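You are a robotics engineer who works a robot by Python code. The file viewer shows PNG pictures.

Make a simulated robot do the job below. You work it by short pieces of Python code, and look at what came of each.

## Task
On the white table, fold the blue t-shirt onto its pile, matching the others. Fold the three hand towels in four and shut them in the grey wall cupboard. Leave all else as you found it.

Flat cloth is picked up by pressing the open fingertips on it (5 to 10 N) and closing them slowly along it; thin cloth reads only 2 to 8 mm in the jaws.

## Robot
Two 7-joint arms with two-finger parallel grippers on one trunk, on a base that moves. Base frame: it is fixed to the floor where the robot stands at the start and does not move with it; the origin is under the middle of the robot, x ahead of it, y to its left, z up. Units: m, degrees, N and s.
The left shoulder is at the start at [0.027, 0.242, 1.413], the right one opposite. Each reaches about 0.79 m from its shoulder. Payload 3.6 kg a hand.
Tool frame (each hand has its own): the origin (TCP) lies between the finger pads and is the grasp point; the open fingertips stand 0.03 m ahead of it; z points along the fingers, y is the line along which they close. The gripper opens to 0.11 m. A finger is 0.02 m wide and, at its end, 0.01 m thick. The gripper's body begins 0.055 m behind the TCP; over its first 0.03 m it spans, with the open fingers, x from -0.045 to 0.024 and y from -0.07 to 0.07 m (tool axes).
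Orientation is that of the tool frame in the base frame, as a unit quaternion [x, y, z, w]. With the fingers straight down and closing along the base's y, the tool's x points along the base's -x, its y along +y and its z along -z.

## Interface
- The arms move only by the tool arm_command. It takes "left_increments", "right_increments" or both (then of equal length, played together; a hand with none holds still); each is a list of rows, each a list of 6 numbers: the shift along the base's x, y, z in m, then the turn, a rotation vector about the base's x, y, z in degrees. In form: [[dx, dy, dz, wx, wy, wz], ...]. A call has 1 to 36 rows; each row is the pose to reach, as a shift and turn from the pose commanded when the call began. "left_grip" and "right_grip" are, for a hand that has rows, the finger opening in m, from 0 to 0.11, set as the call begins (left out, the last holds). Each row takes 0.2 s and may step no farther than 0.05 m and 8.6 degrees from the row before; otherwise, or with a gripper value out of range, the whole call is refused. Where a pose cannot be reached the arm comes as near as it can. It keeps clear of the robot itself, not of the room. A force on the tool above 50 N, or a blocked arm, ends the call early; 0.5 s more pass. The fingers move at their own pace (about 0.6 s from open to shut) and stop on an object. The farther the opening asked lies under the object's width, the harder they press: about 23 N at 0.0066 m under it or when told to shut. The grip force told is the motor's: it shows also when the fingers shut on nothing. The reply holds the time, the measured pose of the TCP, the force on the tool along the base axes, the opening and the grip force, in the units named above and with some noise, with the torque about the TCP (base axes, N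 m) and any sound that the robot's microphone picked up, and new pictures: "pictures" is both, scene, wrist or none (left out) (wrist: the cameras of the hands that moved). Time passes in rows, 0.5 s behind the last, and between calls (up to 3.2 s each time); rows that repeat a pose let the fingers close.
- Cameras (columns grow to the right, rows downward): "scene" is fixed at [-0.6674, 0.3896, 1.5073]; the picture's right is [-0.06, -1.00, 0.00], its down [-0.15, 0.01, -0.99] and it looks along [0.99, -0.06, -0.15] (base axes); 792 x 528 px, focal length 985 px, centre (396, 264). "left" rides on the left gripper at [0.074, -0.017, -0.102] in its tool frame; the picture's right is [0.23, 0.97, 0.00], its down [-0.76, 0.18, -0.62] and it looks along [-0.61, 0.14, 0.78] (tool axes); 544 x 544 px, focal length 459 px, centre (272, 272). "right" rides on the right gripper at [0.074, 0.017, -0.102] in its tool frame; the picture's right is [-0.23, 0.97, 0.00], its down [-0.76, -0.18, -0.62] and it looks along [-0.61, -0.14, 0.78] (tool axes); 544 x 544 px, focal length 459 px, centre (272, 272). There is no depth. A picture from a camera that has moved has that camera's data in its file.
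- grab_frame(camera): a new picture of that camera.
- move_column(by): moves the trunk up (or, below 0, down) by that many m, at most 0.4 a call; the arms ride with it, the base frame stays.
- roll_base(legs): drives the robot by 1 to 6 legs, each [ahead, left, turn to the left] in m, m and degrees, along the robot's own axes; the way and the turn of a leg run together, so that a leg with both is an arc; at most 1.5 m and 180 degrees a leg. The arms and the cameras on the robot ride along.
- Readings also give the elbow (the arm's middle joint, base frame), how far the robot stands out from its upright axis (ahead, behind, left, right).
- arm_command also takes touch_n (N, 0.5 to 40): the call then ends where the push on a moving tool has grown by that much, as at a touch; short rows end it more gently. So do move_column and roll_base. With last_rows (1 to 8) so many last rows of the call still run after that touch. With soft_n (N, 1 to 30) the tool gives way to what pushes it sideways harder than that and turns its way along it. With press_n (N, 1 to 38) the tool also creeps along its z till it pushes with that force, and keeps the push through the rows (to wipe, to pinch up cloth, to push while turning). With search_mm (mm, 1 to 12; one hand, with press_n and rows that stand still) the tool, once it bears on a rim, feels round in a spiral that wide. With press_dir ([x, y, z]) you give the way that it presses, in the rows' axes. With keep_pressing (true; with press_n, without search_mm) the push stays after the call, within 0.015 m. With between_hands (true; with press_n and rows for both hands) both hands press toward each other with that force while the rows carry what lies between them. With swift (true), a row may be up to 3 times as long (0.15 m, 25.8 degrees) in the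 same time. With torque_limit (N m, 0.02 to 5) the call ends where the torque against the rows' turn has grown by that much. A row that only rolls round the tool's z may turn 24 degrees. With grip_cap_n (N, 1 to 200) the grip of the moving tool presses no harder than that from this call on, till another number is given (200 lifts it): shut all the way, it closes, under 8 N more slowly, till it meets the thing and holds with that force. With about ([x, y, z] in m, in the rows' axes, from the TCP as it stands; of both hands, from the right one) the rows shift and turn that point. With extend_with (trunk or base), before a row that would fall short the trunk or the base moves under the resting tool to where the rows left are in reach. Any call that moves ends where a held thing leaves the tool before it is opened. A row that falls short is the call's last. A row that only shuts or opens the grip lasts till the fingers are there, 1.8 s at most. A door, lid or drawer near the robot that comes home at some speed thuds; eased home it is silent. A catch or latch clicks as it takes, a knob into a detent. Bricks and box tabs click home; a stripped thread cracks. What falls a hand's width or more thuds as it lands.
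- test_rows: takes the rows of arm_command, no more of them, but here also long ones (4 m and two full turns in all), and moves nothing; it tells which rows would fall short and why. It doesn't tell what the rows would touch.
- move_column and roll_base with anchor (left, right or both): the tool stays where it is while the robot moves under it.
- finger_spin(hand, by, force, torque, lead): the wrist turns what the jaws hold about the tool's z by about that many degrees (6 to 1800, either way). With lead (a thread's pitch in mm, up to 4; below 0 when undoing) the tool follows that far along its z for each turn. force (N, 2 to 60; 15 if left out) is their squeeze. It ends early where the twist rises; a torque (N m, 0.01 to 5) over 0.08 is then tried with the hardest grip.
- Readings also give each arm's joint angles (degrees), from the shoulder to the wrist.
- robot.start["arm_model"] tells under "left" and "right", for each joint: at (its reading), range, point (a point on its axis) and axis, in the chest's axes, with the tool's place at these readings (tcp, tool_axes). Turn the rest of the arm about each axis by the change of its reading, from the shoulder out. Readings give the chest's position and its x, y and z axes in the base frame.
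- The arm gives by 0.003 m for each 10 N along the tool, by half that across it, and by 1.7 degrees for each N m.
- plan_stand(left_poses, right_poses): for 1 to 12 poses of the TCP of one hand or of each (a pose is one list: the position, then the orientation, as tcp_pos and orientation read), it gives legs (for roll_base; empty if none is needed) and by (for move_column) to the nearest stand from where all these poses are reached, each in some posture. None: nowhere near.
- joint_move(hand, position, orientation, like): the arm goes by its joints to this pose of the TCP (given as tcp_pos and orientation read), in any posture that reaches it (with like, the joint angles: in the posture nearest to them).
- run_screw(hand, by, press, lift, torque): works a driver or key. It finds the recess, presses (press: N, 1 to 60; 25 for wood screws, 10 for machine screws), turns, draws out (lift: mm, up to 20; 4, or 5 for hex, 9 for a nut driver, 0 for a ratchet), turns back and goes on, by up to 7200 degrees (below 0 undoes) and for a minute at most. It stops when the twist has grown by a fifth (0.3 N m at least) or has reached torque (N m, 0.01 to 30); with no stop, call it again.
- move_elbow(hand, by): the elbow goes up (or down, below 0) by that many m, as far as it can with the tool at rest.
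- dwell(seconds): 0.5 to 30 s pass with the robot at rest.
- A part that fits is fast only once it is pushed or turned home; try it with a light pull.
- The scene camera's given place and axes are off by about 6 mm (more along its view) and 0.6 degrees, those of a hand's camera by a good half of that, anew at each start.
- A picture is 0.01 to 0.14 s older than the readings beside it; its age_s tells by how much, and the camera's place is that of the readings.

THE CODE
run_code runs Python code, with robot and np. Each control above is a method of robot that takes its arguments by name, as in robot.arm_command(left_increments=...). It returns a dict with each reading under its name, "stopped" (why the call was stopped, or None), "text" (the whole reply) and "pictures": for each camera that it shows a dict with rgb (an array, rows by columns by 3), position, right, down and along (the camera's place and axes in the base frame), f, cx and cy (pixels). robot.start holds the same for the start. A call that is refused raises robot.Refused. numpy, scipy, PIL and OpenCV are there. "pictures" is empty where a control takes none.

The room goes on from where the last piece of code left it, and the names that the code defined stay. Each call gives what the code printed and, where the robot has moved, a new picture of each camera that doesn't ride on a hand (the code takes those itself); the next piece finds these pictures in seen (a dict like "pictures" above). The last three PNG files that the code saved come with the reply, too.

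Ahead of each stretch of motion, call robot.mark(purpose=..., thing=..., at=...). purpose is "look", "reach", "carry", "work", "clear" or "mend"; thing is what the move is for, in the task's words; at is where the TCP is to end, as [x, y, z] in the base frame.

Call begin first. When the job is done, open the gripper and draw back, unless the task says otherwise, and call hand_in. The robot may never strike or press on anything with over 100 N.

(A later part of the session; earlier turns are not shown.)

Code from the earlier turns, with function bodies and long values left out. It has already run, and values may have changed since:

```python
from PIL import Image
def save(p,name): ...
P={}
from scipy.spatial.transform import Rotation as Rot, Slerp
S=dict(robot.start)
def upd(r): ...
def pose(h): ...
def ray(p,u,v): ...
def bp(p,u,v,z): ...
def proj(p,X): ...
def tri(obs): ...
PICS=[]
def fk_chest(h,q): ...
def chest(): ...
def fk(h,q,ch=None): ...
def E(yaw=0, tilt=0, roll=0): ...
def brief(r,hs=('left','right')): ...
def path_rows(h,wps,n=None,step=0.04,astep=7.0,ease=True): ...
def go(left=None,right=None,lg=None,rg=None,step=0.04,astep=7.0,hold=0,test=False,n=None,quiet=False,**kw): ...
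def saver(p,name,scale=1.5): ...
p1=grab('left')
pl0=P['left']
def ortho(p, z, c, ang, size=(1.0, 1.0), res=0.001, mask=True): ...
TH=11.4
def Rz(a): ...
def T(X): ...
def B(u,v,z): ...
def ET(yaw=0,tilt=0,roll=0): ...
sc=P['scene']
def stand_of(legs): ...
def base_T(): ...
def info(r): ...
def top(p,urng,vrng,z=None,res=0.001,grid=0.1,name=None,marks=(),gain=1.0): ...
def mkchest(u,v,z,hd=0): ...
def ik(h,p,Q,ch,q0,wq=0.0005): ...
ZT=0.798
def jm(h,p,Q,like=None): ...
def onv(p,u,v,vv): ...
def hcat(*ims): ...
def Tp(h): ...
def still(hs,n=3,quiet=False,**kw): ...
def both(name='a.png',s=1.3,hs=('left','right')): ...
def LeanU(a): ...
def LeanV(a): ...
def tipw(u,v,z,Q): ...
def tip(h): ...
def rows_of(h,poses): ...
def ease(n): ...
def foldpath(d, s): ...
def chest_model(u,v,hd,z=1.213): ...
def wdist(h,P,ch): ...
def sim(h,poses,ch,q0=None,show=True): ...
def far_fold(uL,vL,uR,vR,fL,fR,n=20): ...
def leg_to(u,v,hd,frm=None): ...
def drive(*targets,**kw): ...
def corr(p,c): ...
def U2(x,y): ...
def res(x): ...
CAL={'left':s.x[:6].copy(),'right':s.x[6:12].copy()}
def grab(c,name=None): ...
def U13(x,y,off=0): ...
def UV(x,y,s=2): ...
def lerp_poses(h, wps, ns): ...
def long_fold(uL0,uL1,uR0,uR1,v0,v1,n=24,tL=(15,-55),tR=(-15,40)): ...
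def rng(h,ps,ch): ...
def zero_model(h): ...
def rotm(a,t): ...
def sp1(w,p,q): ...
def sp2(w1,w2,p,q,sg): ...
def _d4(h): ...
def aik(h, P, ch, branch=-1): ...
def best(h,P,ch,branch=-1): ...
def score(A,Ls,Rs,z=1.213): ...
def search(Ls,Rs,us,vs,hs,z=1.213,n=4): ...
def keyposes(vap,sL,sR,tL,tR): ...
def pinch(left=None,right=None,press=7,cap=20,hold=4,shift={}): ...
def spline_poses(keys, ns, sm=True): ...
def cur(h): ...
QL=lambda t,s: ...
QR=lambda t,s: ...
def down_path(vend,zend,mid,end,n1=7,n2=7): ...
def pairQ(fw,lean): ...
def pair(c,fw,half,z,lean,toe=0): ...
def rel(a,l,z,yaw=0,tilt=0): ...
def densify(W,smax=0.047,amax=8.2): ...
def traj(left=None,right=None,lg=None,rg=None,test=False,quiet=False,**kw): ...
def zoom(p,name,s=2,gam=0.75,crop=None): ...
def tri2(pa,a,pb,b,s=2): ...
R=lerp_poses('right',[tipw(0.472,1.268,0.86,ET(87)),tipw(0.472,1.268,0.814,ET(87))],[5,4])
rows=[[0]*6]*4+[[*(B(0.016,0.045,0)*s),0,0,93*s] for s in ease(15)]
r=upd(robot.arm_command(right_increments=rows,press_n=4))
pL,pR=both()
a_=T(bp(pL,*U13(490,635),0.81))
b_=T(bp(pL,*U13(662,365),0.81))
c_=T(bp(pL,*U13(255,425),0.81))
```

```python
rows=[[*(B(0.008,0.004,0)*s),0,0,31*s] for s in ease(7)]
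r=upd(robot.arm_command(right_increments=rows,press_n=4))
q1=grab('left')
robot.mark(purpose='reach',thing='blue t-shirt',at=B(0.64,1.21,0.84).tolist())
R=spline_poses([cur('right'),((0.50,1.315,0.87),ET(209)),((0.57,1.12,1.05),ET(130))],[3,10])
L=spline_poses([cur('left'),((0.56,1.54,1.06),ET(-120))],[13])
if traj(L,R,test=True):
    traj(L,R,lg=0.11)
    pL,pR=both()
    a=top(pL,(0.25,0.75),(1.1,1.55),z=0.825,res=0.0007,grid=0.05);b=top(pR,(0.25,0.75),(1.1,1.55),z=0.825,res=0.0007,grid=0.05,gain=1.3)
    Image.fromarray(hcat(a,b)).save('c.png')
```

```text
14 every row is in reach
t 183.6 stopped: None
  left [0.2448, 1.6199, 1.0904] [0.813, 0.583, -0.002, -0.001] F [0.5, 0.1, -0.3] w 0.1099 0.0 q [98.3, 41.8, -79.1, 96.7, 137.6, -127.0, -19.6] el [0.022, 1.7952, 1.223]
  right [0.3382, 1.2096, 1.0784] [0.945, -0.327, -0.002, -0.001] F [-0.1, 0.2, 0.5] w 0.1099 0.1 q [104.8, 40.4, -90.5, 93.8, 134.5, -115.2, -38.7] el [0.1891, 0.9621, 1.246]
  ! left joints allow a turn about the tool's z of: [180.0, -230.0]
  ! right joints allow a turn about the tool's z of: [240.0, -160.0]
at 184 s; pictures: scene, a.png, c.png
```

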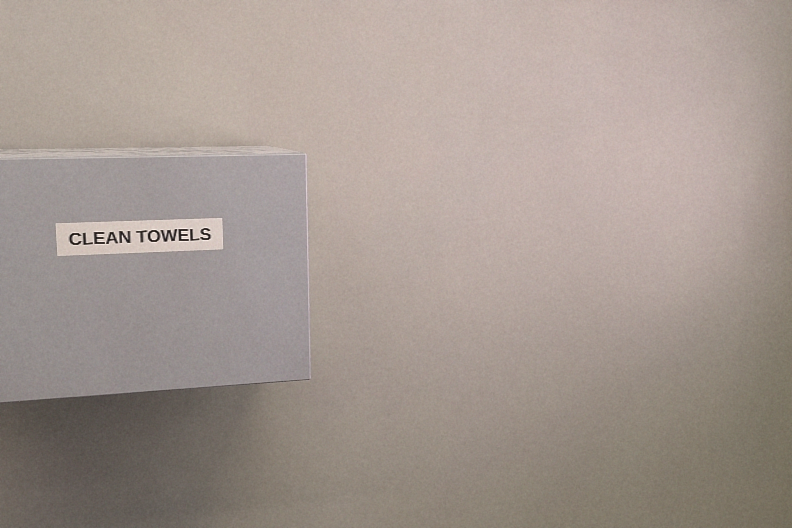

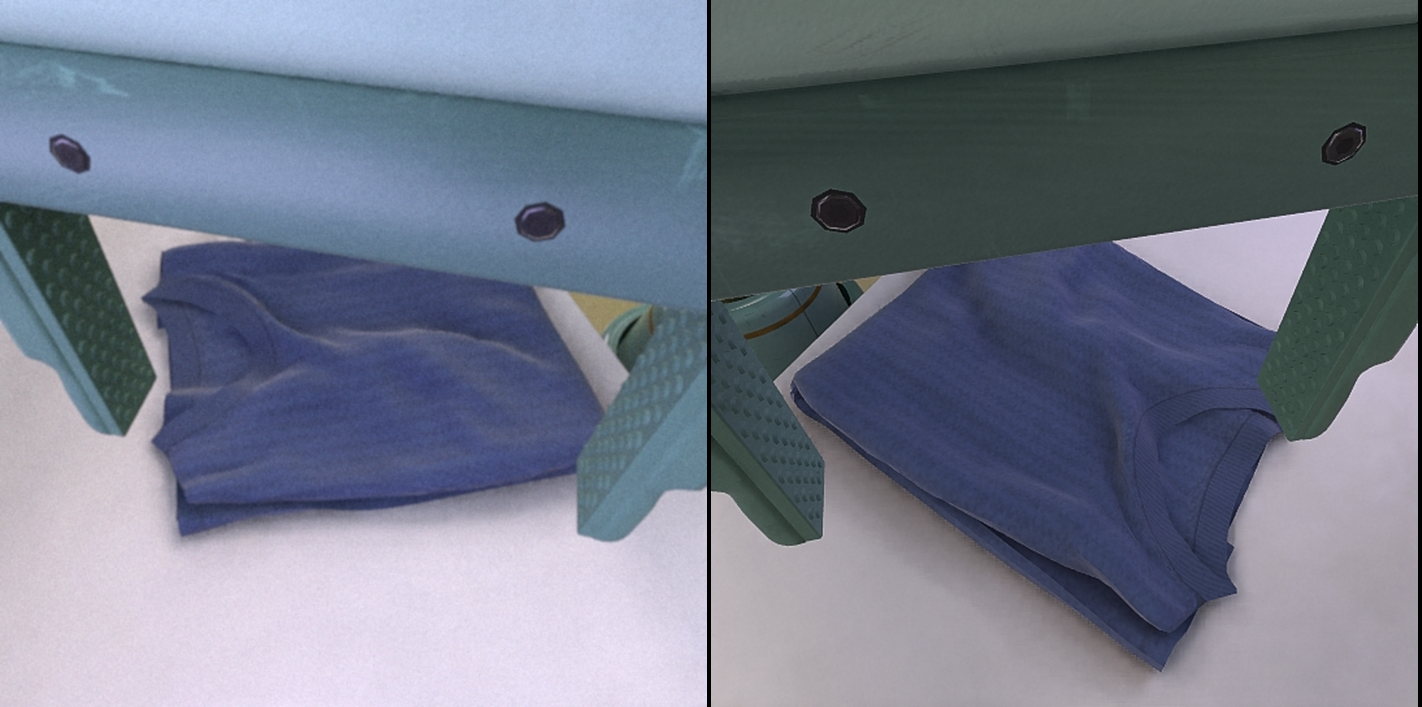

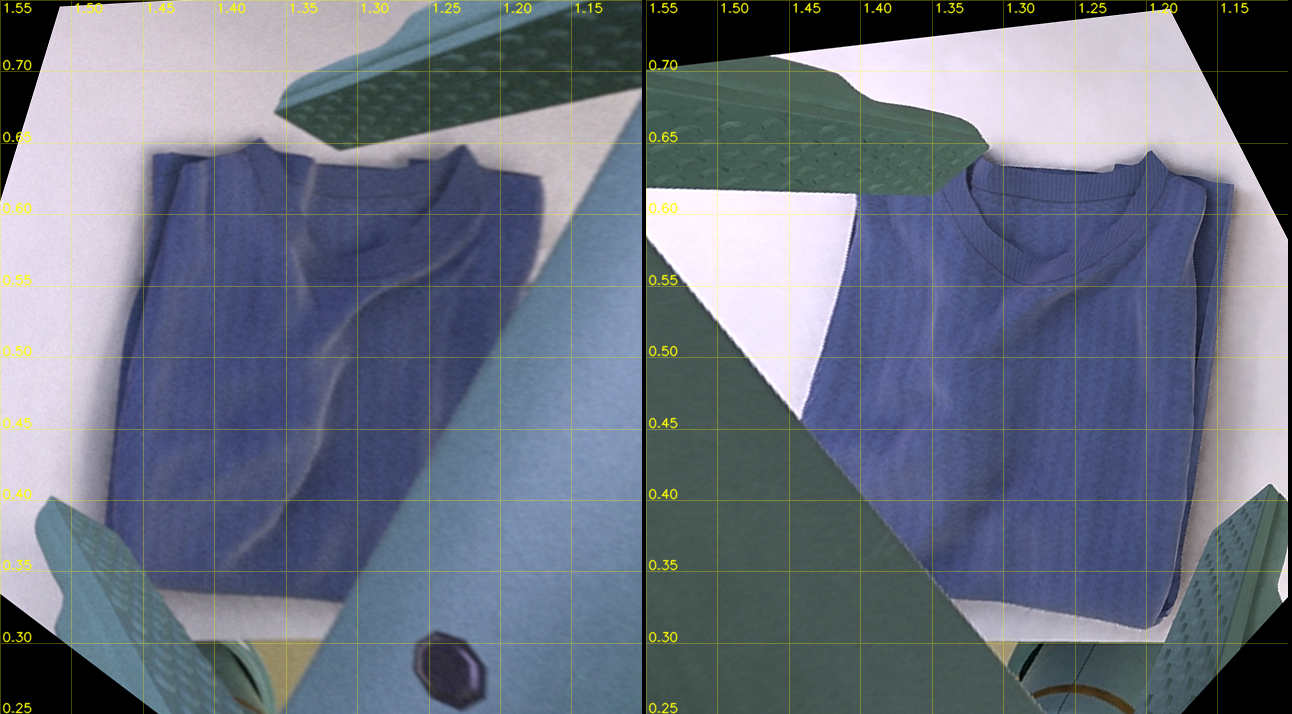

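```python
def t13(a,b):
    X,e=tri([(pL,*U13(*a)),(pR,*U13(*b,711))]); return T(X),e
print(t13((143,298),(1237,593)),t13((163,252),(1161,670)),t13((158,328),(1235,547)))
for z in (0.805,0.815):
    print(z,'Lhem',T(bp(pL,*U13(181,535),z)),'Lup',T(bp(pL,*U13(188,495),z)),'Ltip',T(bp(pL,*U13(153,441),z)),'Lfold',T(bp(pL,*U13(575,468),z)),'Rhem',T(bp(pR,*U13(1161,670,711),z)),'Rup',T(bp(pR,*U13(1172,630,711),z)),'Rfold',T(bp(pR,*U13(793,385,711),z)))
# pile, with the calibrated first pictures
c0=corr(pl0,CAL['left']); c1=corr(p1,CAL['left'])
for a,b in (((28,692),(693,722)),((385,695),(852,1037))):
    X,e=tri([(c0,*UV(*a)),(c1,*UV(*b))]); print(T(X),e)
for n,xy in dict(p1=(28,692),p2=(385,695),p3=(418,403),c1=(360,389),c2=(212,392)).items(): print(n,T(bp(c0,*UV(*xy),0.82)))
for zc in (1.114,1.06,1.0):
  for lean in (50,60):
    a,b=pair((0.935,0.575),0,0.095,0.835,lean)
    print(zc,lean,search([a],[b],(0.09,0.12),(0.58,0.64,0.70),(-15,-7,0),zc,3),round(wdist('left',a,chest_model(0.12,0.58,0,zc)),3))
```

```text
(array([0.649, 1.205, 0.805]), [[-1.9, 0.3], [-2.6, -1.0]]) (array([0.625, 1.145, 0.802]), [[-2.8, 0.5], [-4.4, -2.0]]) (array([0.641, 1.236, 0.796]), [[-2.3, 0.4], [-3.0, -1.1]])
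0.805 Lhem [0.645 1.432 0.805] Lup [0.637 1.405 0.805] Ltip [0.656 1.355 0.805] Lfold [0.37  1.466 0.805] Rhem [0.622 1.144 0.805] Rup [0.62  1.167 0.805] Rfold [0.299 1.199 0.805]
0.815 Lhem [0.644 1.437 0.815] Lup [0.636 1.411 0.815] Ltip [0.654 1.361 0.815] Lfold [0.376 1.469 0.815] Rhem [0.621 1.142 0.815] Rup [0.619 1.164 0.815] Rfold [0.307 1.195 0.815]
[0.635 0.714 0.811] [[-0.8, -2.2], [-1.3, 1.6]]
[0.64  0.438 0.808] [[-0.6, -1.8], [-1.4, 1.9]]
p1 [0.633 0.71  0.82 ]
p2 [0.636 0.437 0.82 ]
p3 [0.96  0.447 0.82 ]
c1 [0.979 0.507 0.82 ]
c2 [0.972 0.653 0.82 ]
1.114 50 [(np.float64(1.1), (0.12, 0.58, 0.0)), (np.float64(-9.5), (0.12, 0.7, -7.0)), (np.float64(-15.4), (0.12, 0.64, -7.0))] 0.6
1.114 60 [(np.float64(25.2), (0.12, 0.58, 0.0)), (np.float64(1.9), (0.12, 0.7, -7.0)), (np.float64(-2.0), (0.12, 0.64, -7.0))] 0.588
1.06 50 [(np.float64(27.7), (0.12, 0.58, 0.0)), (np.float64(17.9), (0.12, 0.7, -7.0)), (np.float64(2.6), (0.12, 0.64, -7.0))] 0.582
1.06 60 [(np.float64(32.0), (0.12, 0.58, 0.0)), (np.float64(26.8), (0.12, 0.64, -7.0)), (np.float64(24.3), (0.12, 0.7, -7.0))] 0.566
1.0 50 [(np.float64(31.8), (0.12, 0.58, 0.0)), (np.float64(25.9), (0.12, 0.64, -7.0)), (np.float64(24.6), (0.12, 0.7, -7.0))] 0.567
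1.0 60 [(np.float64(35.9), (0.12, 0.58, 0.0)), (np.float64(31.6), (0.12, 0.64, -7.0)), (np.float64(29.3), (0.09, 0.58, 0.0))] 0.548
at 184 s; pictures: none, as the robot has not moved
```

```python
def cornerQ(fw,lean,side):   # side>0: wrist leans out to the left
    return Rot.from_rotvec(-B(np.cos(np.radians(fw)),np.sin(np.radians(fw)),0)*side,degrees=True)*pairQ(fw,lean)
fw=-5
L=spline_poses([cur('left'),((0.624,1.404,0.845),cornerQ(fw,20,6))],[11])
R=spline_poses([cur('right'),((0.607,1.176,0.845),cornerQ(fw,20,-6))],[11])
if traj(L,R,test=True):
    robot.mark(purpose='reach',thing='blue t-shirt',at=L[-1][0].tolist())
    traj(L,R,lg=0.064,rg=0.064)
    pL,pR=both()
    a=top(pL,(0.5,0.72),(1.29,1.51),z=0.805,res=0.0004,grid=0.02,marks=[tip('left')],gain=1.2);b=top(pR,(0.5,0.72),(1.07,1.29),z=0.805,res=0.0004,grid=0.02,gain=1.4,marks=[tip('right')])
    Image.fromarray(hcat(a,b)).save('c.png')
```

```text
12 every row is in reach
t 187.0 stopped: None
  left [0.3231, 1.5015, 0.8732] [0.981, 0.064, 0.177, 0.044] F [0.0, 0.5, -0.9] w 0.0641 0.0 q [61.9, 22.7, -68.8, 87.2, 72.1, -91.4, -98.1] el [0.0381, 1.705, 1.0479]
  right [0.3515, 1.2692, 0.8726] [0.982, 0.044, 0.173, -0.06] F [-0.1, 0.3, 0.8] w 0.0641 0.0 q [72.4, 35.8, -85.9, 96.6, 74.9, -82.1, -84.4] el [0.178, 0.9811, 1.1009]
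  ! left joints allow a turn about the tool's z of: [80.0, -300.0]
  ! right joints allow a turn about the tool's z of: [300.0, -90.0]
at 187 s; pictures: scene, a.png, c.png
```

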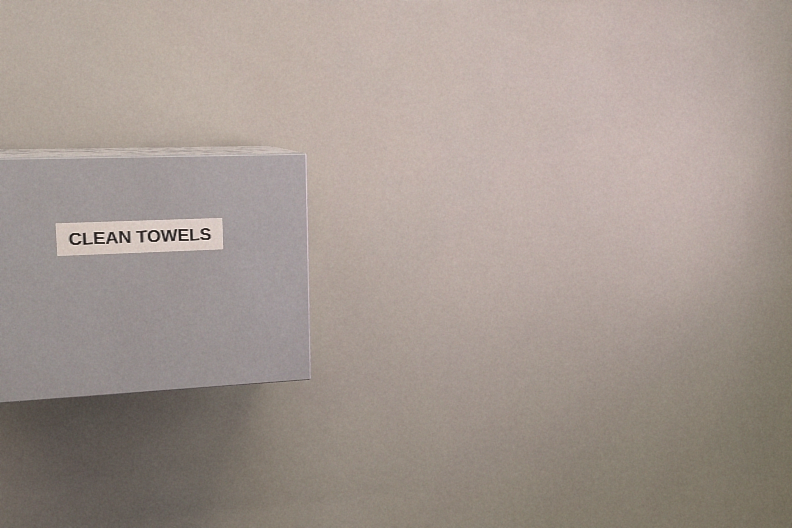

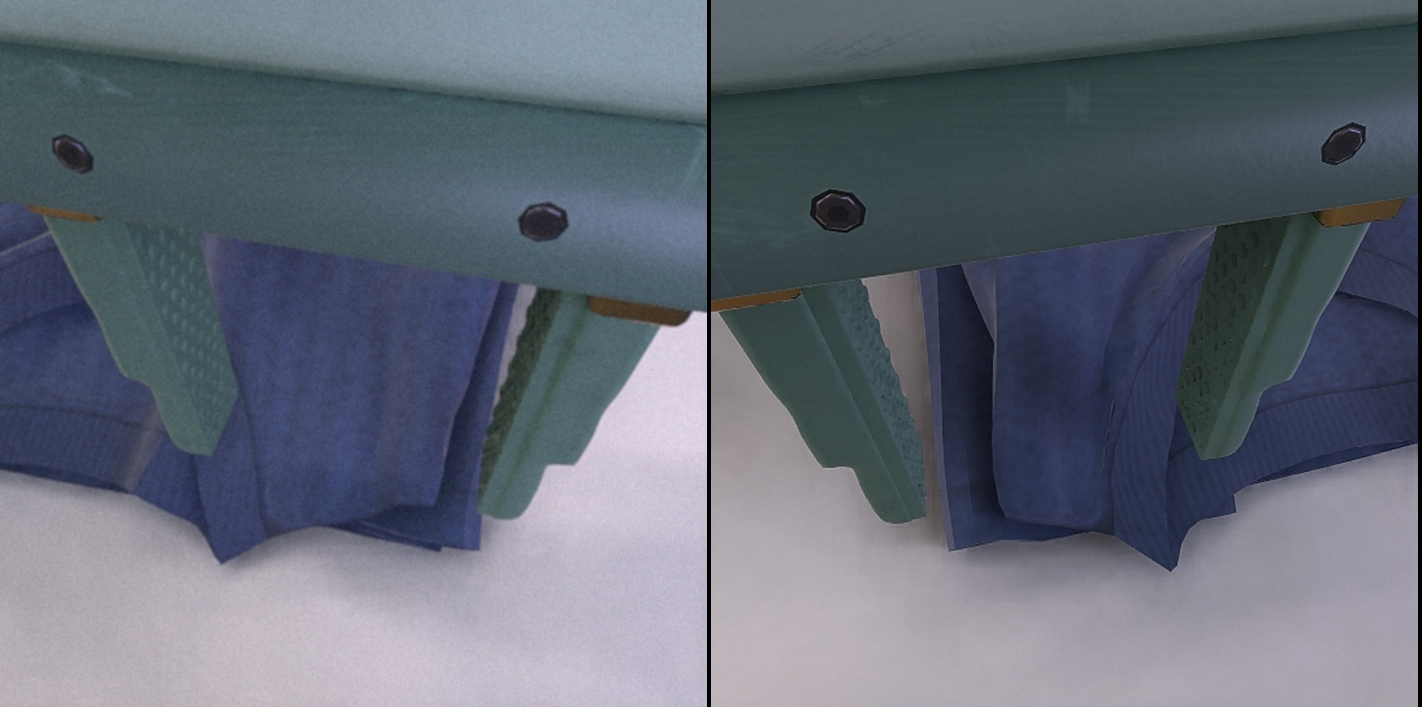

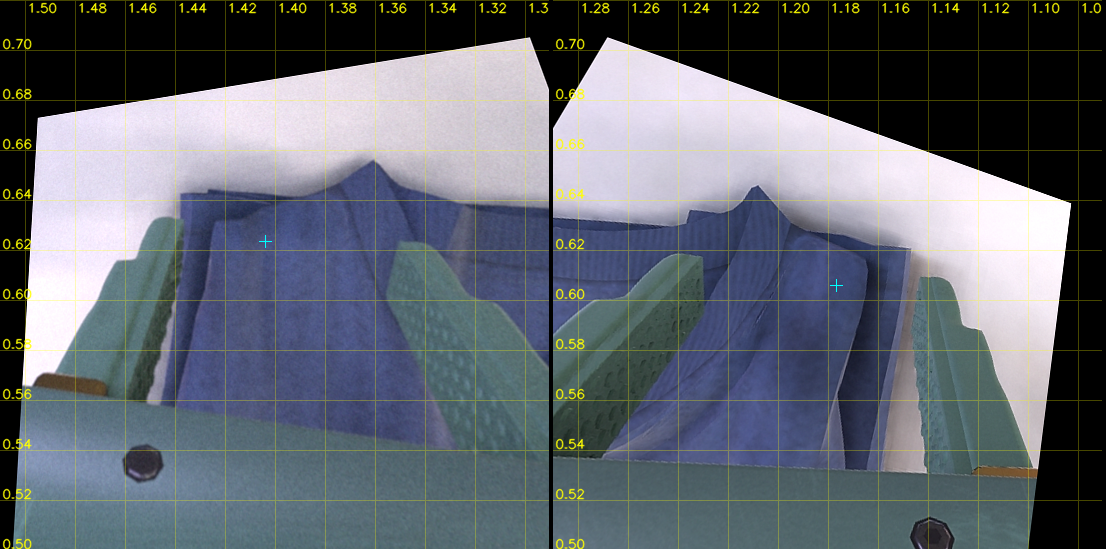

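```python
def pinch(left=None,right=None,press=7,cap=20,hold=4,shift={},prof=(0.5,1,1,1,1,1)):
    hs=[h for h,w in(('left',left),('right',right)) if w is not None]
    go(left=None if left is None else [left],right=None if right is None else [right],step=0.012,press_n=press,hold=hold,quiet=True)
    print('pressed',[(h,tip(h),S[h+'_contact_force']) for h in hs])
    a={}
    for h in hs:
        d=B(*shift.get(h,(0,0)),0); a[h+'_increments']=[[*(d*s),0,0,0] for s in prof]; a[h+'_grip']=0.0
    r=upd(robot.arm_command(press_n=press,grip_cap_n=cap,**a))
    print('closed',[(h,tip(h),S[h+'_width'],S[h+'_contact_force']) for h in hs],r['stopped'])
    if 'short' in r['text']: brief(r,hs)
pinch(tipw(0.621,1.409,0.811,cornerQ(fw,20,6)),tipw(0.604,1.180,0.811,cornerQ(fw,20,-6)),press=8,shift={'left':(-0.002,-0.021),'right':(0.002,0.021)},prof=(0.45,0.85,1,1,1,1))
pL,pR=both()
```

```text
pressed [('left', array([0.625, 1.408, 0.805]), [2.0, 0.9, 8.6]), ('right', array([0.608, 1.181, 0.805]), [-1.4, -0.4, 9.3])]
closed [('left', array([0.622, 1.385, 0.805]), 0.0096, [0.2, 0.2, 9.9]), ('right', array([0.609, 1.203, 0.807]), 0.0087, [-0.3, 0.4, 11.8])] None
at 191 s; pictures: scene, a.png
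```

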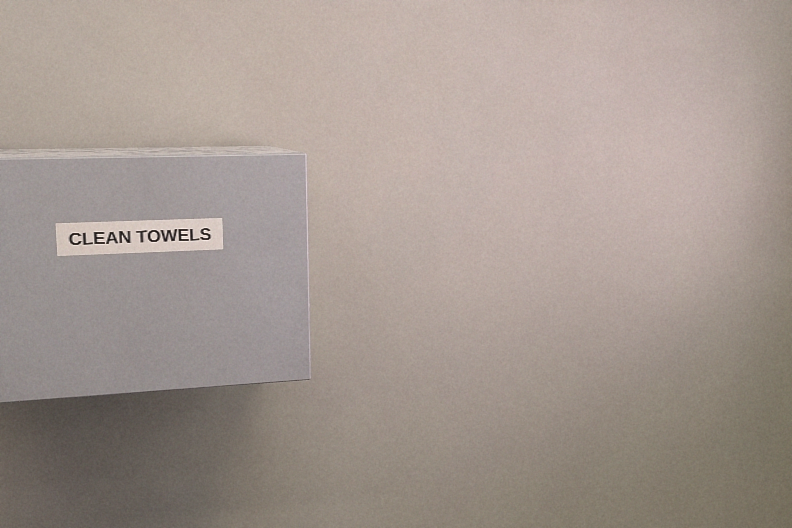

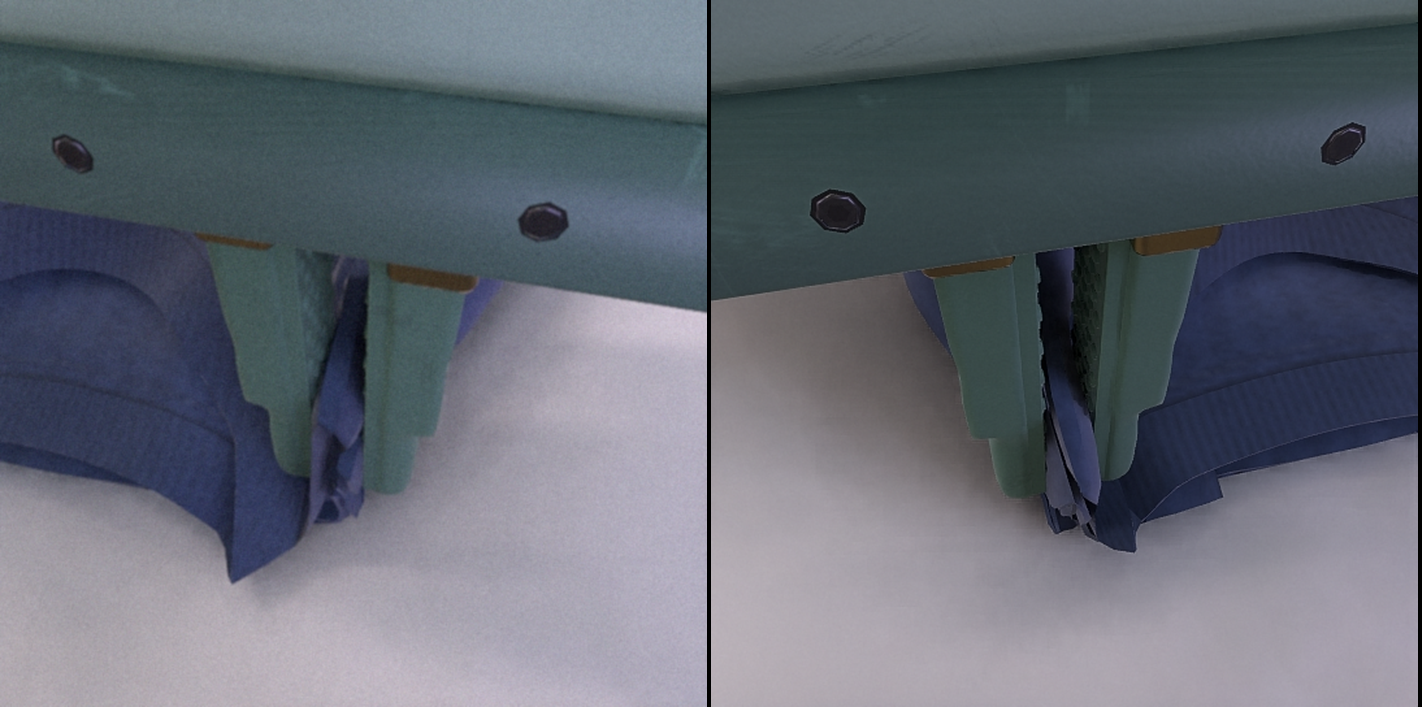

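```python
def carry(c,z,lean,toe,half=0.09,fw=0):
    a=np.radians(fw); l=np.array([-np.sin(a),np.cos(a)])*half
    return ((c[0]+l[0],c[1]+l[1],z),pairQ(fw-toe,lean)),((c[0]-l[0],c[1]-l[1],z),pairQ(fw+toe,lean))
k1=carry((0.605,1.297),0.90,40,3,0.09,-4); k2=carry((0.575,1.31),1.06,65,8,0.089,-2); k3=carry((0.565,1.325),1.22,80,10,0.089,0)
L=spline_poses([cur('left'),k1[0],k2[0],k3[0]],[5,6,6]); R=spline_poses([cur('right'),k1[1],k2[1],k3[1]],[5,6,6])
if traj(L,R,test=True):
    robot.mark(purpose='carry',thing='blue t-shirt',at=B(0.92,0.575,0.85).tolist())
    traj(L,R,grip_cap_n=200)
    pL,pR=both()
for i,p in enumerate(PICS):
    X=T(p['position'])
    if abs(X[1]-1.33)<0.03 and abs(X[0]-0.31)<0.04 and X[2]>1.2:
        print(i,X,[onv(p,*U13(*xy),1.661)-[0.03,0,0] for xy in ((80,292),(90,350),(92,400),(88,430))])
```

```text
18 every row is in reach
t 195.2 stopped: None
  left [0.2453, 1.498, 1.2195] [0.766, 0.011, 0.643, -0.009] F [-0.5, 1.1, -1.9] w 0.0087 16.4 q [73.1, 29.6, -56.3, 140.3, 51.4, -123.8, -75.2] el [0.0462, 1.7448, 1.111]
  right [0.2834, 1.3113, 1.2195] [0.756, 0.14, 0.629, -0.115] F [-0.7, 1.0, -0.8] w 0.0078 13.8 q [91.1, 37.3, -73.6, 140.3, 55.8, -117.3, -61.8] el [0.197, 0.9758, 1.1922]
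  ! left joints allow a turn about the tool's z of: [160.0, -150.0]
  ! right joints allow a turn about the tool's z of: [230.0, -160.0]
38 [0.288 1.339 1.227] [array([0.169, 1.661, 0.943]), array([0.157, 1.661, 0.886]), array([0.14 , 1.661, 0.828]), array([0.124, 1.661, 0.79 ])]
at 196 s; pictures: scene, a.png
```

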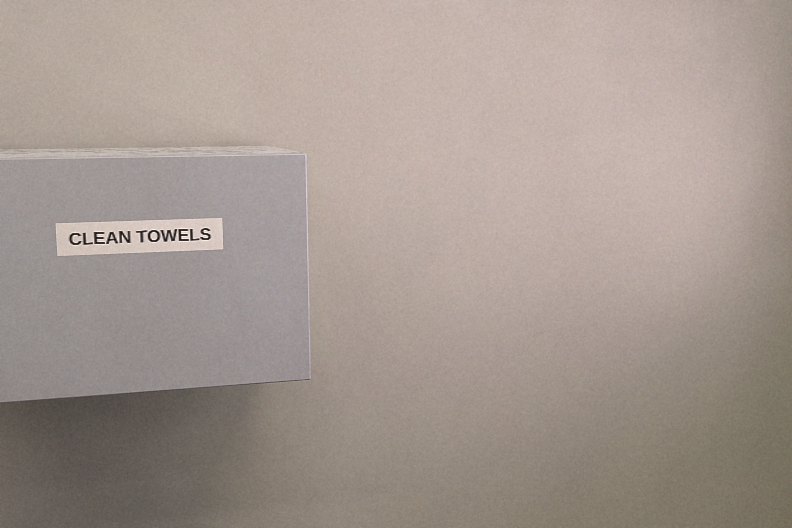

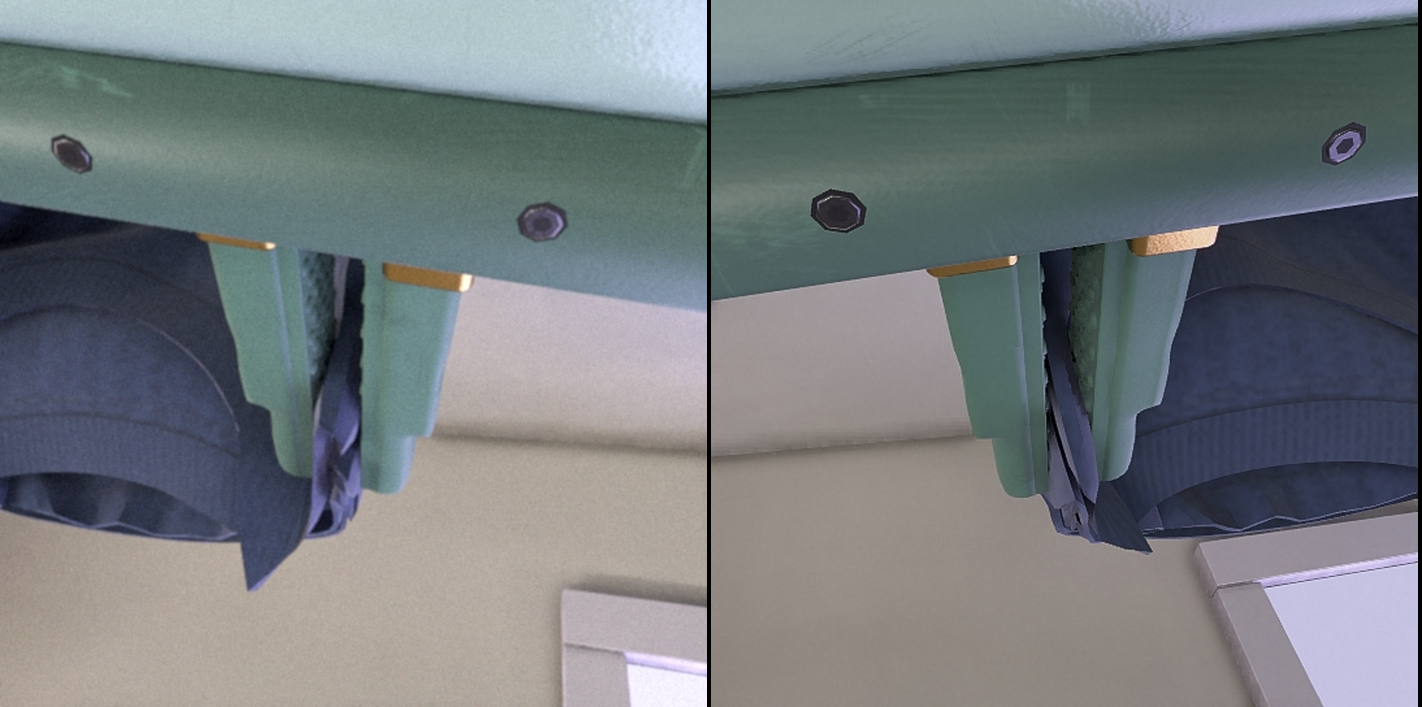

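```python
for i,p in enumerate(PICS):
    X=T(p['position'])
    if abs(X[1]-1.11)<0.04 and abs(X[0]-0.22)<0.04 and X[2]>1.2:
        print(i,X,[T(bp(p,*U13(*xy,711),0.02)) for xy in ((762,637),(750,655),(712,610))])
print(T(bp(P['right'],470,92,0.02)),T(bp(P['right'],480,87,0.02)),T(bp(P['right'],465,100,0.02)))
k=carry((0.935,0.577),0.832,62,8)
for zc in (1.114,1.08):
    print(zc,search([tipw(*k[0][0],k[0][1])],[tipw(*k[1][0],k[1][1])],(0.10,),(0.58,0.61,0.64,0.67),(-8,-5,-2,0),zc,6))
```

```text
18 [0.218 1.114 1.263] [array([0.322, 1.753, 0.02 ]), array([0.288, 1.756, 0.02 ]), array([0.336, 1.877, 0.02 ])]
[0.974 0.388 0.02 ] [0.971 0.42  0.02 ] [0.993 0.369 0.02 ]
1.114 [(np.float64(-0.3), (0.1, 0.58, 0.0)), (np.float64(-2.2), (0.1, 0.61, -2.0)), (np.float64(-7.3), (0.1, 0.64, -2.0)), (np.float64(-7.4), (0.1, 0.61, 0.0)), (np.float64(-7.7), (0.1, 0.58, -2.0)), (np.float64(-8.3), (0.1, 0.67, -5.0))]
1.08 [(np.float64(25.7), (0.1, 0.58, 0.0)), (np.float64(23.1), (0.1, 0.61, -2.0)), (np.float64(15.2), (0.1, 0.64, -2.0)), (np.float64(15.1), (0.1, 0.61, 0.0)), (np.float64(14.6), (0.1, 0.58, -2.0)), (np.float64(13.6), (0.1, 0.67, -5.0))]
at 196 s; pictures: none, as the robot has not moved
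```

```python
drive((0.085,0.66,-4))
print(tip('left'),tip('right'))
pL,pR=both()
```

```text
t 201.1 stopped: None
  left [0.4118, 0.8146, 1.22] [0.765, -0.014, 0.643, 0.012] F [-0.6, 1.1, -1.9] w 0.0087 16.6 q [73.1, 29.6, -56.3, 140.2, 51.4, -123.7, -75.2] el [0.228, 1.0742, 1.1111]
  right [0.437, 0.6257, 1.2194] [0.76, 0.115, 0.632, -0.095] F [-0.5, 1.0, -0.9] w 0.0078 13.9 q [91.1, 37.2, -73.6, 140.3, 55.8, -117.3, -61.7] el [0.3289, 0.298, 1.1919]
base (array([0.081, 0.656]), -4.0) stands out [0.51, 0.29, 0.44, 0.48]
[0.593 0.71  1.215] [0.581 0.53  1.214]
at 202 s; pictures: scene, a.png
```

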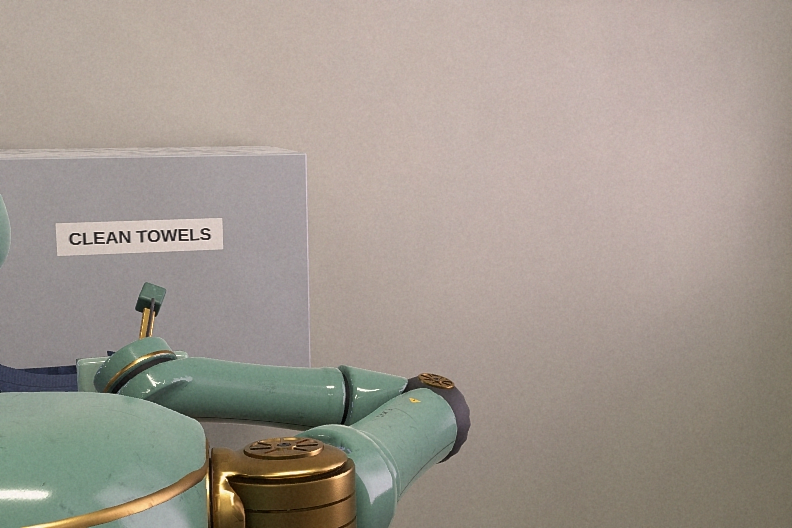

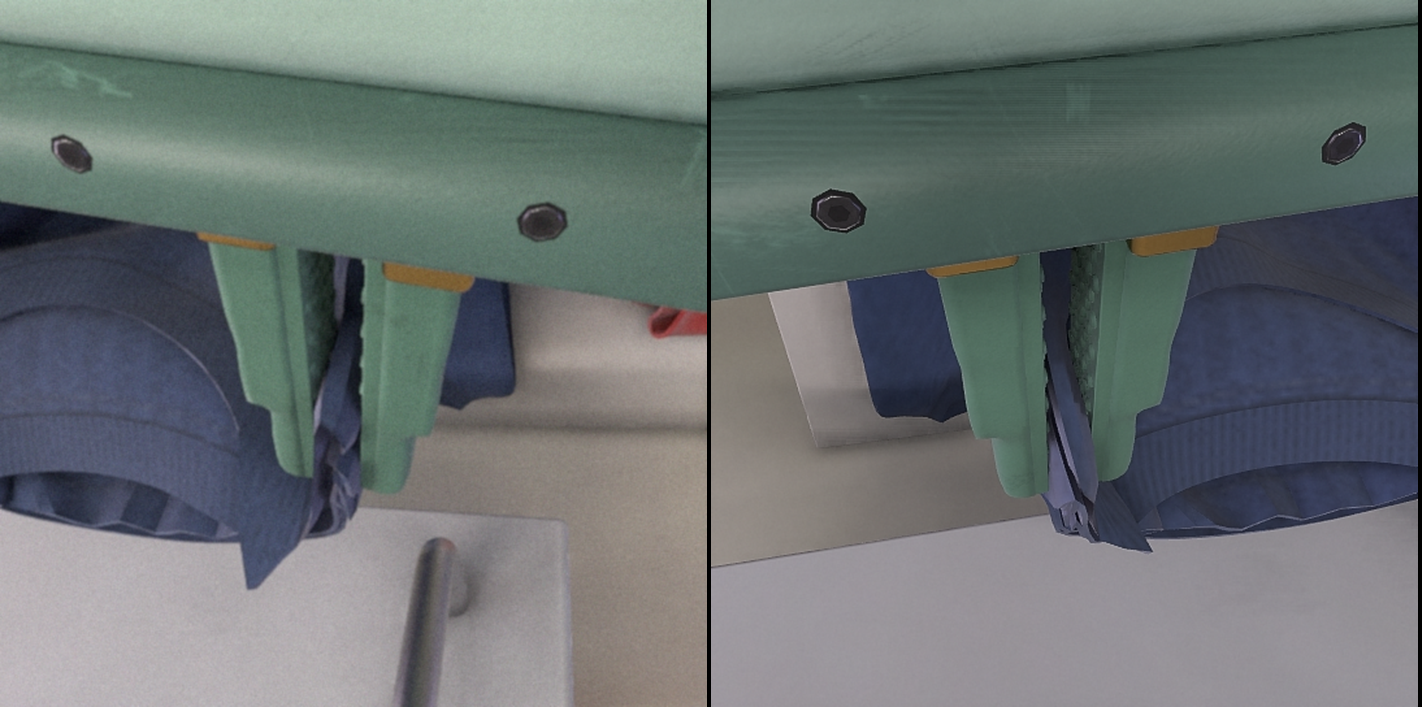

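```python
def plane(p,a,b):
    n=np.cross(T(ray(p,*a)),T(ray(p,*b))); n/=np.linalg.norm(n); return n,n@T(p['position'])
def meet(pl1,pl2,v):
    A=np.array([pl1[0],pl2[0],[0,1,0]]); return np.linalg.solve(A,[pl1[1],pl2[1],v])
ps=plane(sc,(0,402),(310,380)); pl=plane(pL,U13(400,510),U13(562,521)); pr=plane(pR,U13(712,567,711),U13(1050,530,711))
for v in (0.4,0.55,0.75): print(meet(ps,pl,v),meet(ps,pr,v))
def onu(p,u,v,uu):
    o=T(p['position']); d=T(ray(p,u,v)); return o+d*(uu-o[0])/d[0]
print('corner',onu(pL,*U13(565,521),0.73),'post',onu(pL,*U13(460,595),0.73),'bar',[onu(pL,*U13(441,545),uu) for uu in (0.68,0.69,0.70)])
pCupL=pL
for z in (0.81,0.82,0.83):
    print(z,[T(bp(pL,*U13(*xy),z)) for xy in ((513,390),(461,408),(507,285))],[T(bp(pR,*U13(*xy,711),z)) for xy in ((878,412),(941,422),(846,285))])
print(T(bp(pR,*U13(817,446,711),ZT)))
print(tri([(c0,*UV(360,389)),(pR,*U13(941,422,711))])[0].round(3),T(tri([(c0,*UV(360,389)),(pR,*U13(941,422,711))])[0]),T(tri([(c0,*UV(212,392)),(pL,*U13(461,408))])[0]))
```

```text
[0.72  0.4   1.146] [0.698 0.4   1.152]
[0.718 0.55  1.146] [0.724 0.55  1.145]
[0.715 0.75  1.147] [0.758 0.75  1.135]
corner [0.73  0.768 1.136] post [0.73  0.724 1.177] bar [array([0.68 , 0.722, 1.185]), array([0.69 , 0.72 , 1.179]), array([0.7  , 0.719, 1.173])]
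0.81 [array([0.961, 0.729, 0.81 ]), array([0.991, 0.67 , 0.81 ]), array([0.82 , 0.728, 0.81 ])] [array([0.958, 0.436, 0.81 ]), array([0.986, 0.503, 0.81 ]), array([0.789, 0.43 , 0.81 ])]
0.82 [array([0.951, 0.73 , 0.82 ]), array([0.981, 0.671, 0.82 ]), array([0.814, 0.729, 0.82 ])] [array([0.948, 0.437, 0.82 ]), array([0.976, 0.503, 0.82 ]), array([0.783, 0.431, 0.82 ])]
0.83 [array([0.942, 0.73 , 0.83 ]), array([0.971, 0.673, 0.83 ]), array([0.807, 0.729, 0.83 ])] [array([0.938, 0.438, 0.83 ]), array([0.965, 0.503, 0.83 ]), array([0.776, 0.433, 0.83 ])]
[1.013 0.36  0.798]
[0.846 0.683 0.832] [0.965 0.503 0.832] [1.002 0.668 0.796]
at 202 s; pictures: none, as the robot has not moved
```

```python
k=carry((0.645,0.58),1.235,82,8,0.089,0)
L=spline_poses([cur('left'),k[0]],[4]); R=spline_poses([cur('right'),k[1]],[4])
if traj(L,R,test=True):
    traj(L,R,quiet=True)
    r=upd(robot.move_column(by=-0.11)); brief(r); info(r); print(T(S['chest position']),tip('left'),tip('right'))
    pL,pR=both()
```

```text
5 every row is in reach
t 206.5 stopped: None
  left [0.4695, 0.7821, 1.1304] [0.754, 0.025, 0.656, -0.021] F [-0.8, 1.2, -1.9] w 0.0087 17.0 q [74.1, 11.1, -51.1, 130.9, 42.2, -134.4, -81.8] el [0.293, 0.986, 0.9649]
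  right [0.5058, 0.5991, 1.1306] [0.745, 0.128, 0.646, -0.11] F [-0.7, 1.0, -0.8] w 0.0078 13.7 q [89.3, 44.3, -61.1, 137.5, 49.5, -100.6, -80.6] el [0.3438, 0.266, 1.0549]
{'robot x, y, heading': [-0.0502, 0.6597, 7.4], 'stands out': [0.58, 0.29, 0.35, 0.51], 'chest position': [0.0321, 0.6706, 1.1047], 'chest axes': [[0.9648, 0.1263, -0.2307], [-0.1298, 0.9915, 0.0], [0.2288, 0.03, 0.973]], 'trunk travel left (down, up)': [-0.217, 0.546]} base uv (array([0.081, 0.657]), -4.0)
[0.164 0.651 1.105] [0.644 0.67  1.126] [0.644 0.491 1.126]
at 207 s; pictures: scene, a.png
```

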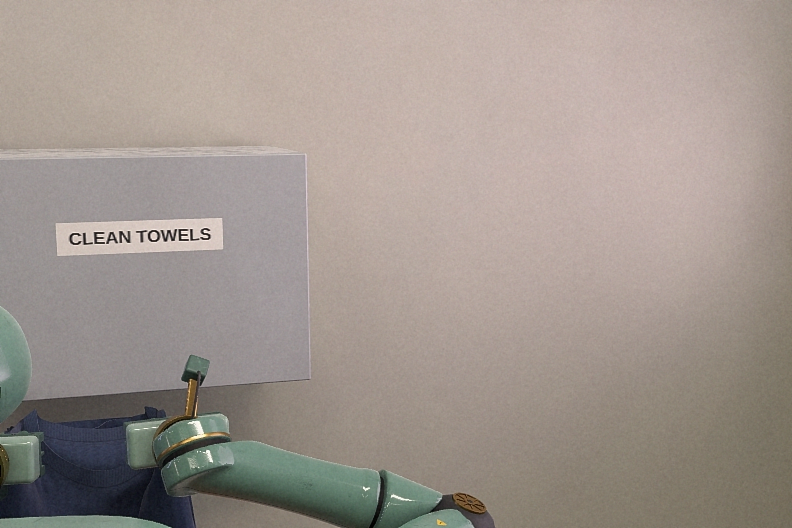

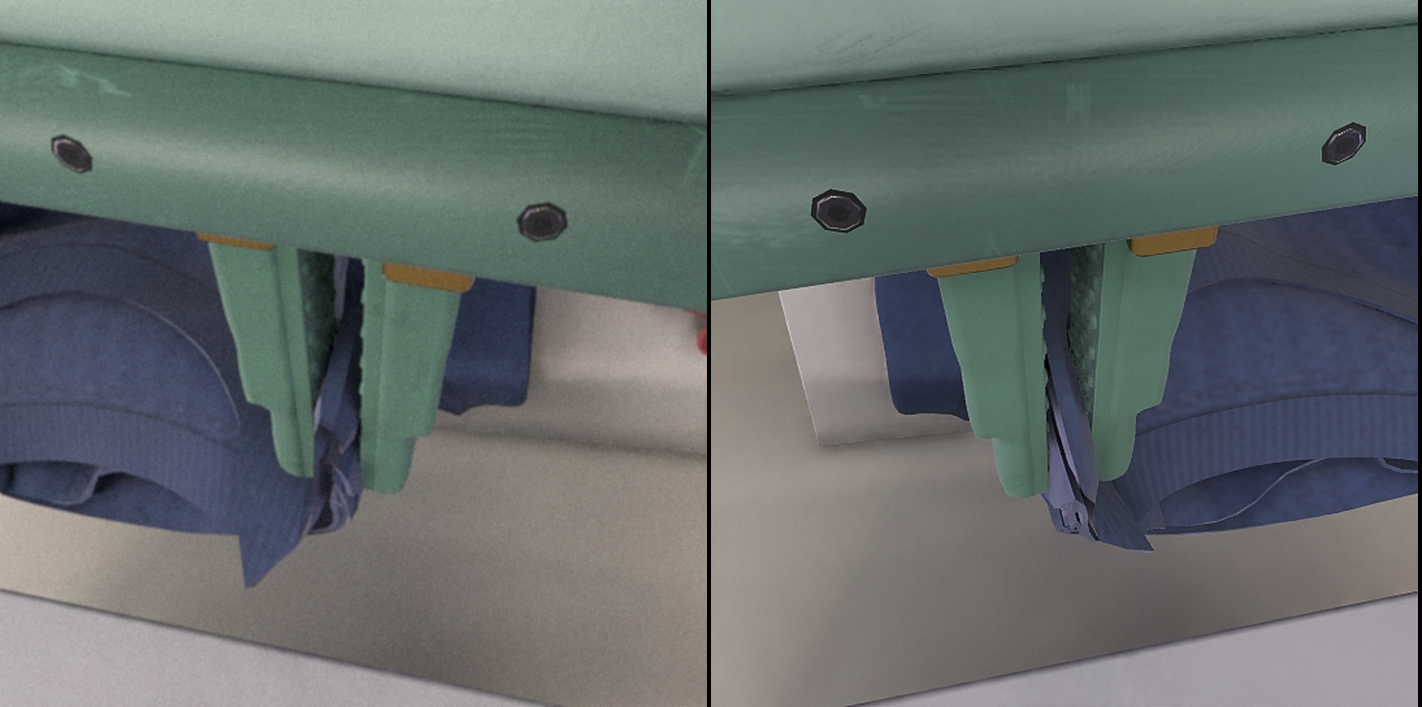

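```python
def chest_model(u,v,hd,z=1.213):
    pitch=np.interp(z,[0.886,1.105,1.213,1.413,1.65],[24,13.45,7.15,1.2,0]); ah=np.interp(z,[0.886,1.105,1.213,1.413,1.65],[0.14,0.083,0.045,0.0115,0.005])
    R=(Rz(TH+hd)*Rot.from_euler('y',pitch,degrees=True)).as_matrix()
    return B(u,v,z)+Rz(TH+hd).apply([ah,0,0]),R
ks=[carry((0.725,0.58),1.062,84,8),carry((0.83,0.58),0.958,80,8),carry((0.915,0.58),0.868,66,8)]
L=spline_poses([cur('left')]+[k[0] for k in ks],[5,6,6]); R=spline_poses([cur('right')]+[k[1] for k in ks],[5,6,6])
cams=np.array([T(p+Q.apply([0.074,0,-0.102])) for p,Q in L]); print(cams[:,[0,2]].T)
if traj(L,R,test=True):
    traj(L,R)
    pL,pR=both()
    a=top(pL,(0.78,1.05),(0.55,0.8),z=0.82,res=0.0005,grid=0.02,marks=[tip('left')],gain=1.2);b=top(pR,(0.78,1.05),(0.35,0.6),z=0.82,res=0.0005,grid=0.02,gain=1.3,marks=[tip('right')])
    Image.fromarray(hcat(a,b)).save('c.png')
```

```text
[[0.532 0.548 0.563 0.579 0.595 0.612 0.63  0.649 0.669 0.687 0.705 0.724 0.743 0.762 0.781 0.799 0.817 0.825]
 [1.212 1.199 1.186 1.172 1.157 1.143 1.127 1.111 1.094 1.077 1.061 1.048 1.037 1.026 1.015 1.005 0.994 0.989]]
18 every row is in reach
t 211.3 stopped: None
  left [0.7371, 0.836, 0.8792] [0.838, 0.021, 0.544, -0.014] F [-1.4, 1.1, -0.4] w 0.0087 17.0 q [83.3, 7.6, -78.4, 50.0, 21.9, -46.3, -98.4] el [0.3121, 0.9639, 0.9981]
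  right [0.775, 0.6513, 0.8792] [0.827, 0.141, 0.536, -0.091] F [-2.0, 0.7, 1.6] w 0.0078 13.9 q [87.4, 14.4, -86.9, 49.0, 30.3, -30.0, -109.1] el [0.3849, 0.423, 1.0171]
  ! left joints allow a turn about the tool's z of: [120.0, -340.0]
  ! right joints allow a turn about the tool's z of: [360.0, -130.0]
at 211 s; pictures: scene, a.png, c.png
```

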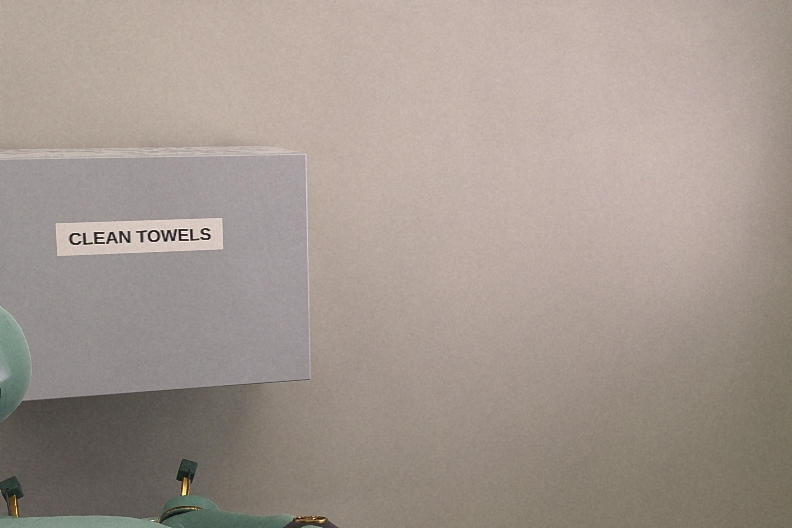

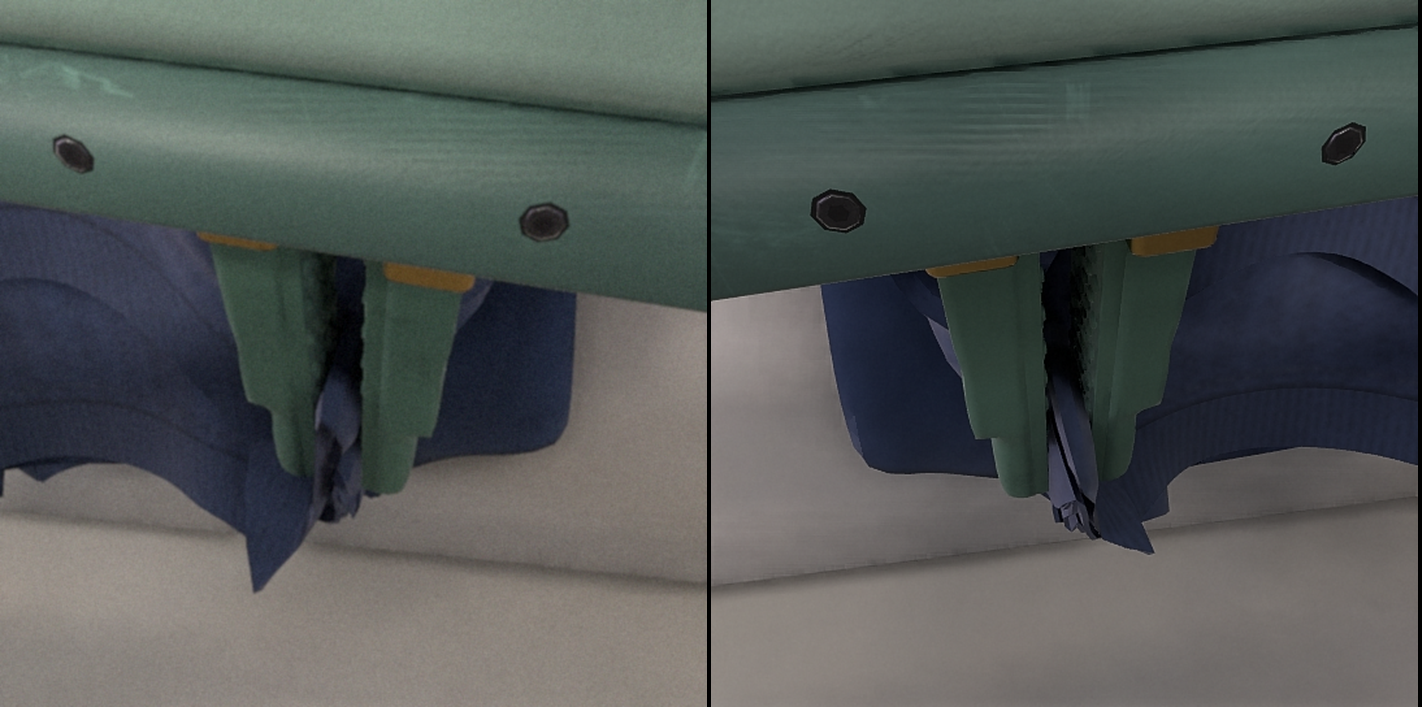

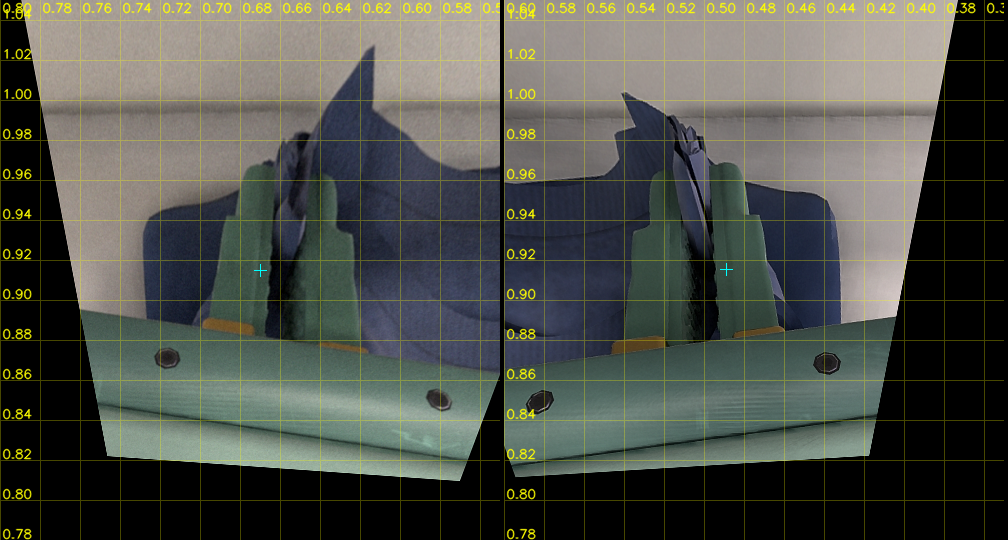

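```python
k=carry((0.93,0.58),0.838,55,6,0.091)
L=spline_poses([cur('left'),k[0]],[4]); R=spline_poses([cur('right'),k[1]],[4])
if traj(L,R,test=True):
    traj(L,R,touch_n=6)
    print(tip('left'),tip('right'))
    robot.mark(purpose='clear',thing='blue t-shirt',at=S['left_tcp_pos'])
    r=upd(robot.arm_command(left_increments=[[*(B(0,0.016,0)*s),0,0,0] for s in (0.5,1,1)],right_increments=[[*(B(0,-0.016,0)*s),0,0,0] for s in (0.5,1,1)],left_grip=0.045,right_grip=0.045)); brief(r)
    pL,pR=both()
```

```text
5 every row is in reach
t 213.1 stopped: stopped in row 4 (right hand): the force on the tool changed by as much as was asked; the commanded pose now lies on the row's line, as far along as the tool got
  left [0.7478, 0.8375, 0.8661] [0.868, 0.032, 0.495, -0.018] F [-2.3, 1.4, 2.6] w 0.0087 16.7 q [85.9, 1.6, -79.0, 37.1, 34.3, -43.6, -109.5] el [0.32, 0.9322, 1.011]
  right [0.7839, 0.654, 0.8678] [0.857, 0.136, 0.49, -0.08] F [-0.9, 0.2, 3.6] w 0.0078 14.3 q [90.7, 8.5, -92.9, 37.5, 51.5, -28.8, -123.4] el [0.388, 0.456, 1.03]
  ! left joints allow a turn about the tool's z of: [80.0, -330.0]
  ! right joints allow a turn about the tool's z of: [360.0, -80.0]
  ! stopped in row 4 (right hand): the force on the tool changed by as much as was asked; the commanded pose now lies on the row's line, as far along as the tool got
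[0.924 0.67  0.851] [0.923 0.489 0.853]
t 214.1 stopped: None
  left [0.7445, 0.853, 0.8654] [0.869, 0.036, 0.493, -0.02] F [-0.1, 0.4, 0.0] w 0.0447 0.3 q [85.4, 4.9, -78.6, 41.2, 34.6, -45.1, -108.9] el [0.3181, 0.95, 1.009]
  right [0.7873, 0.6376, 0.8656] [0.858, 0.135, 0.49, -0.08] F [-0.6, 1.3, 0.9] w 0.0447 0.7 q [90.6, 10.6, -93.0, 38.6, 52.6, -27.7, -125.2] el [0.3882, 0.444, 1.0299]
  ! left joints allow a turn about the tool's z of: [90.0, -340.0]
  ! right joints allow a turn about the tool's z of: [360.0, -80.0]
at 214 s; pictures: scene, a.png
```

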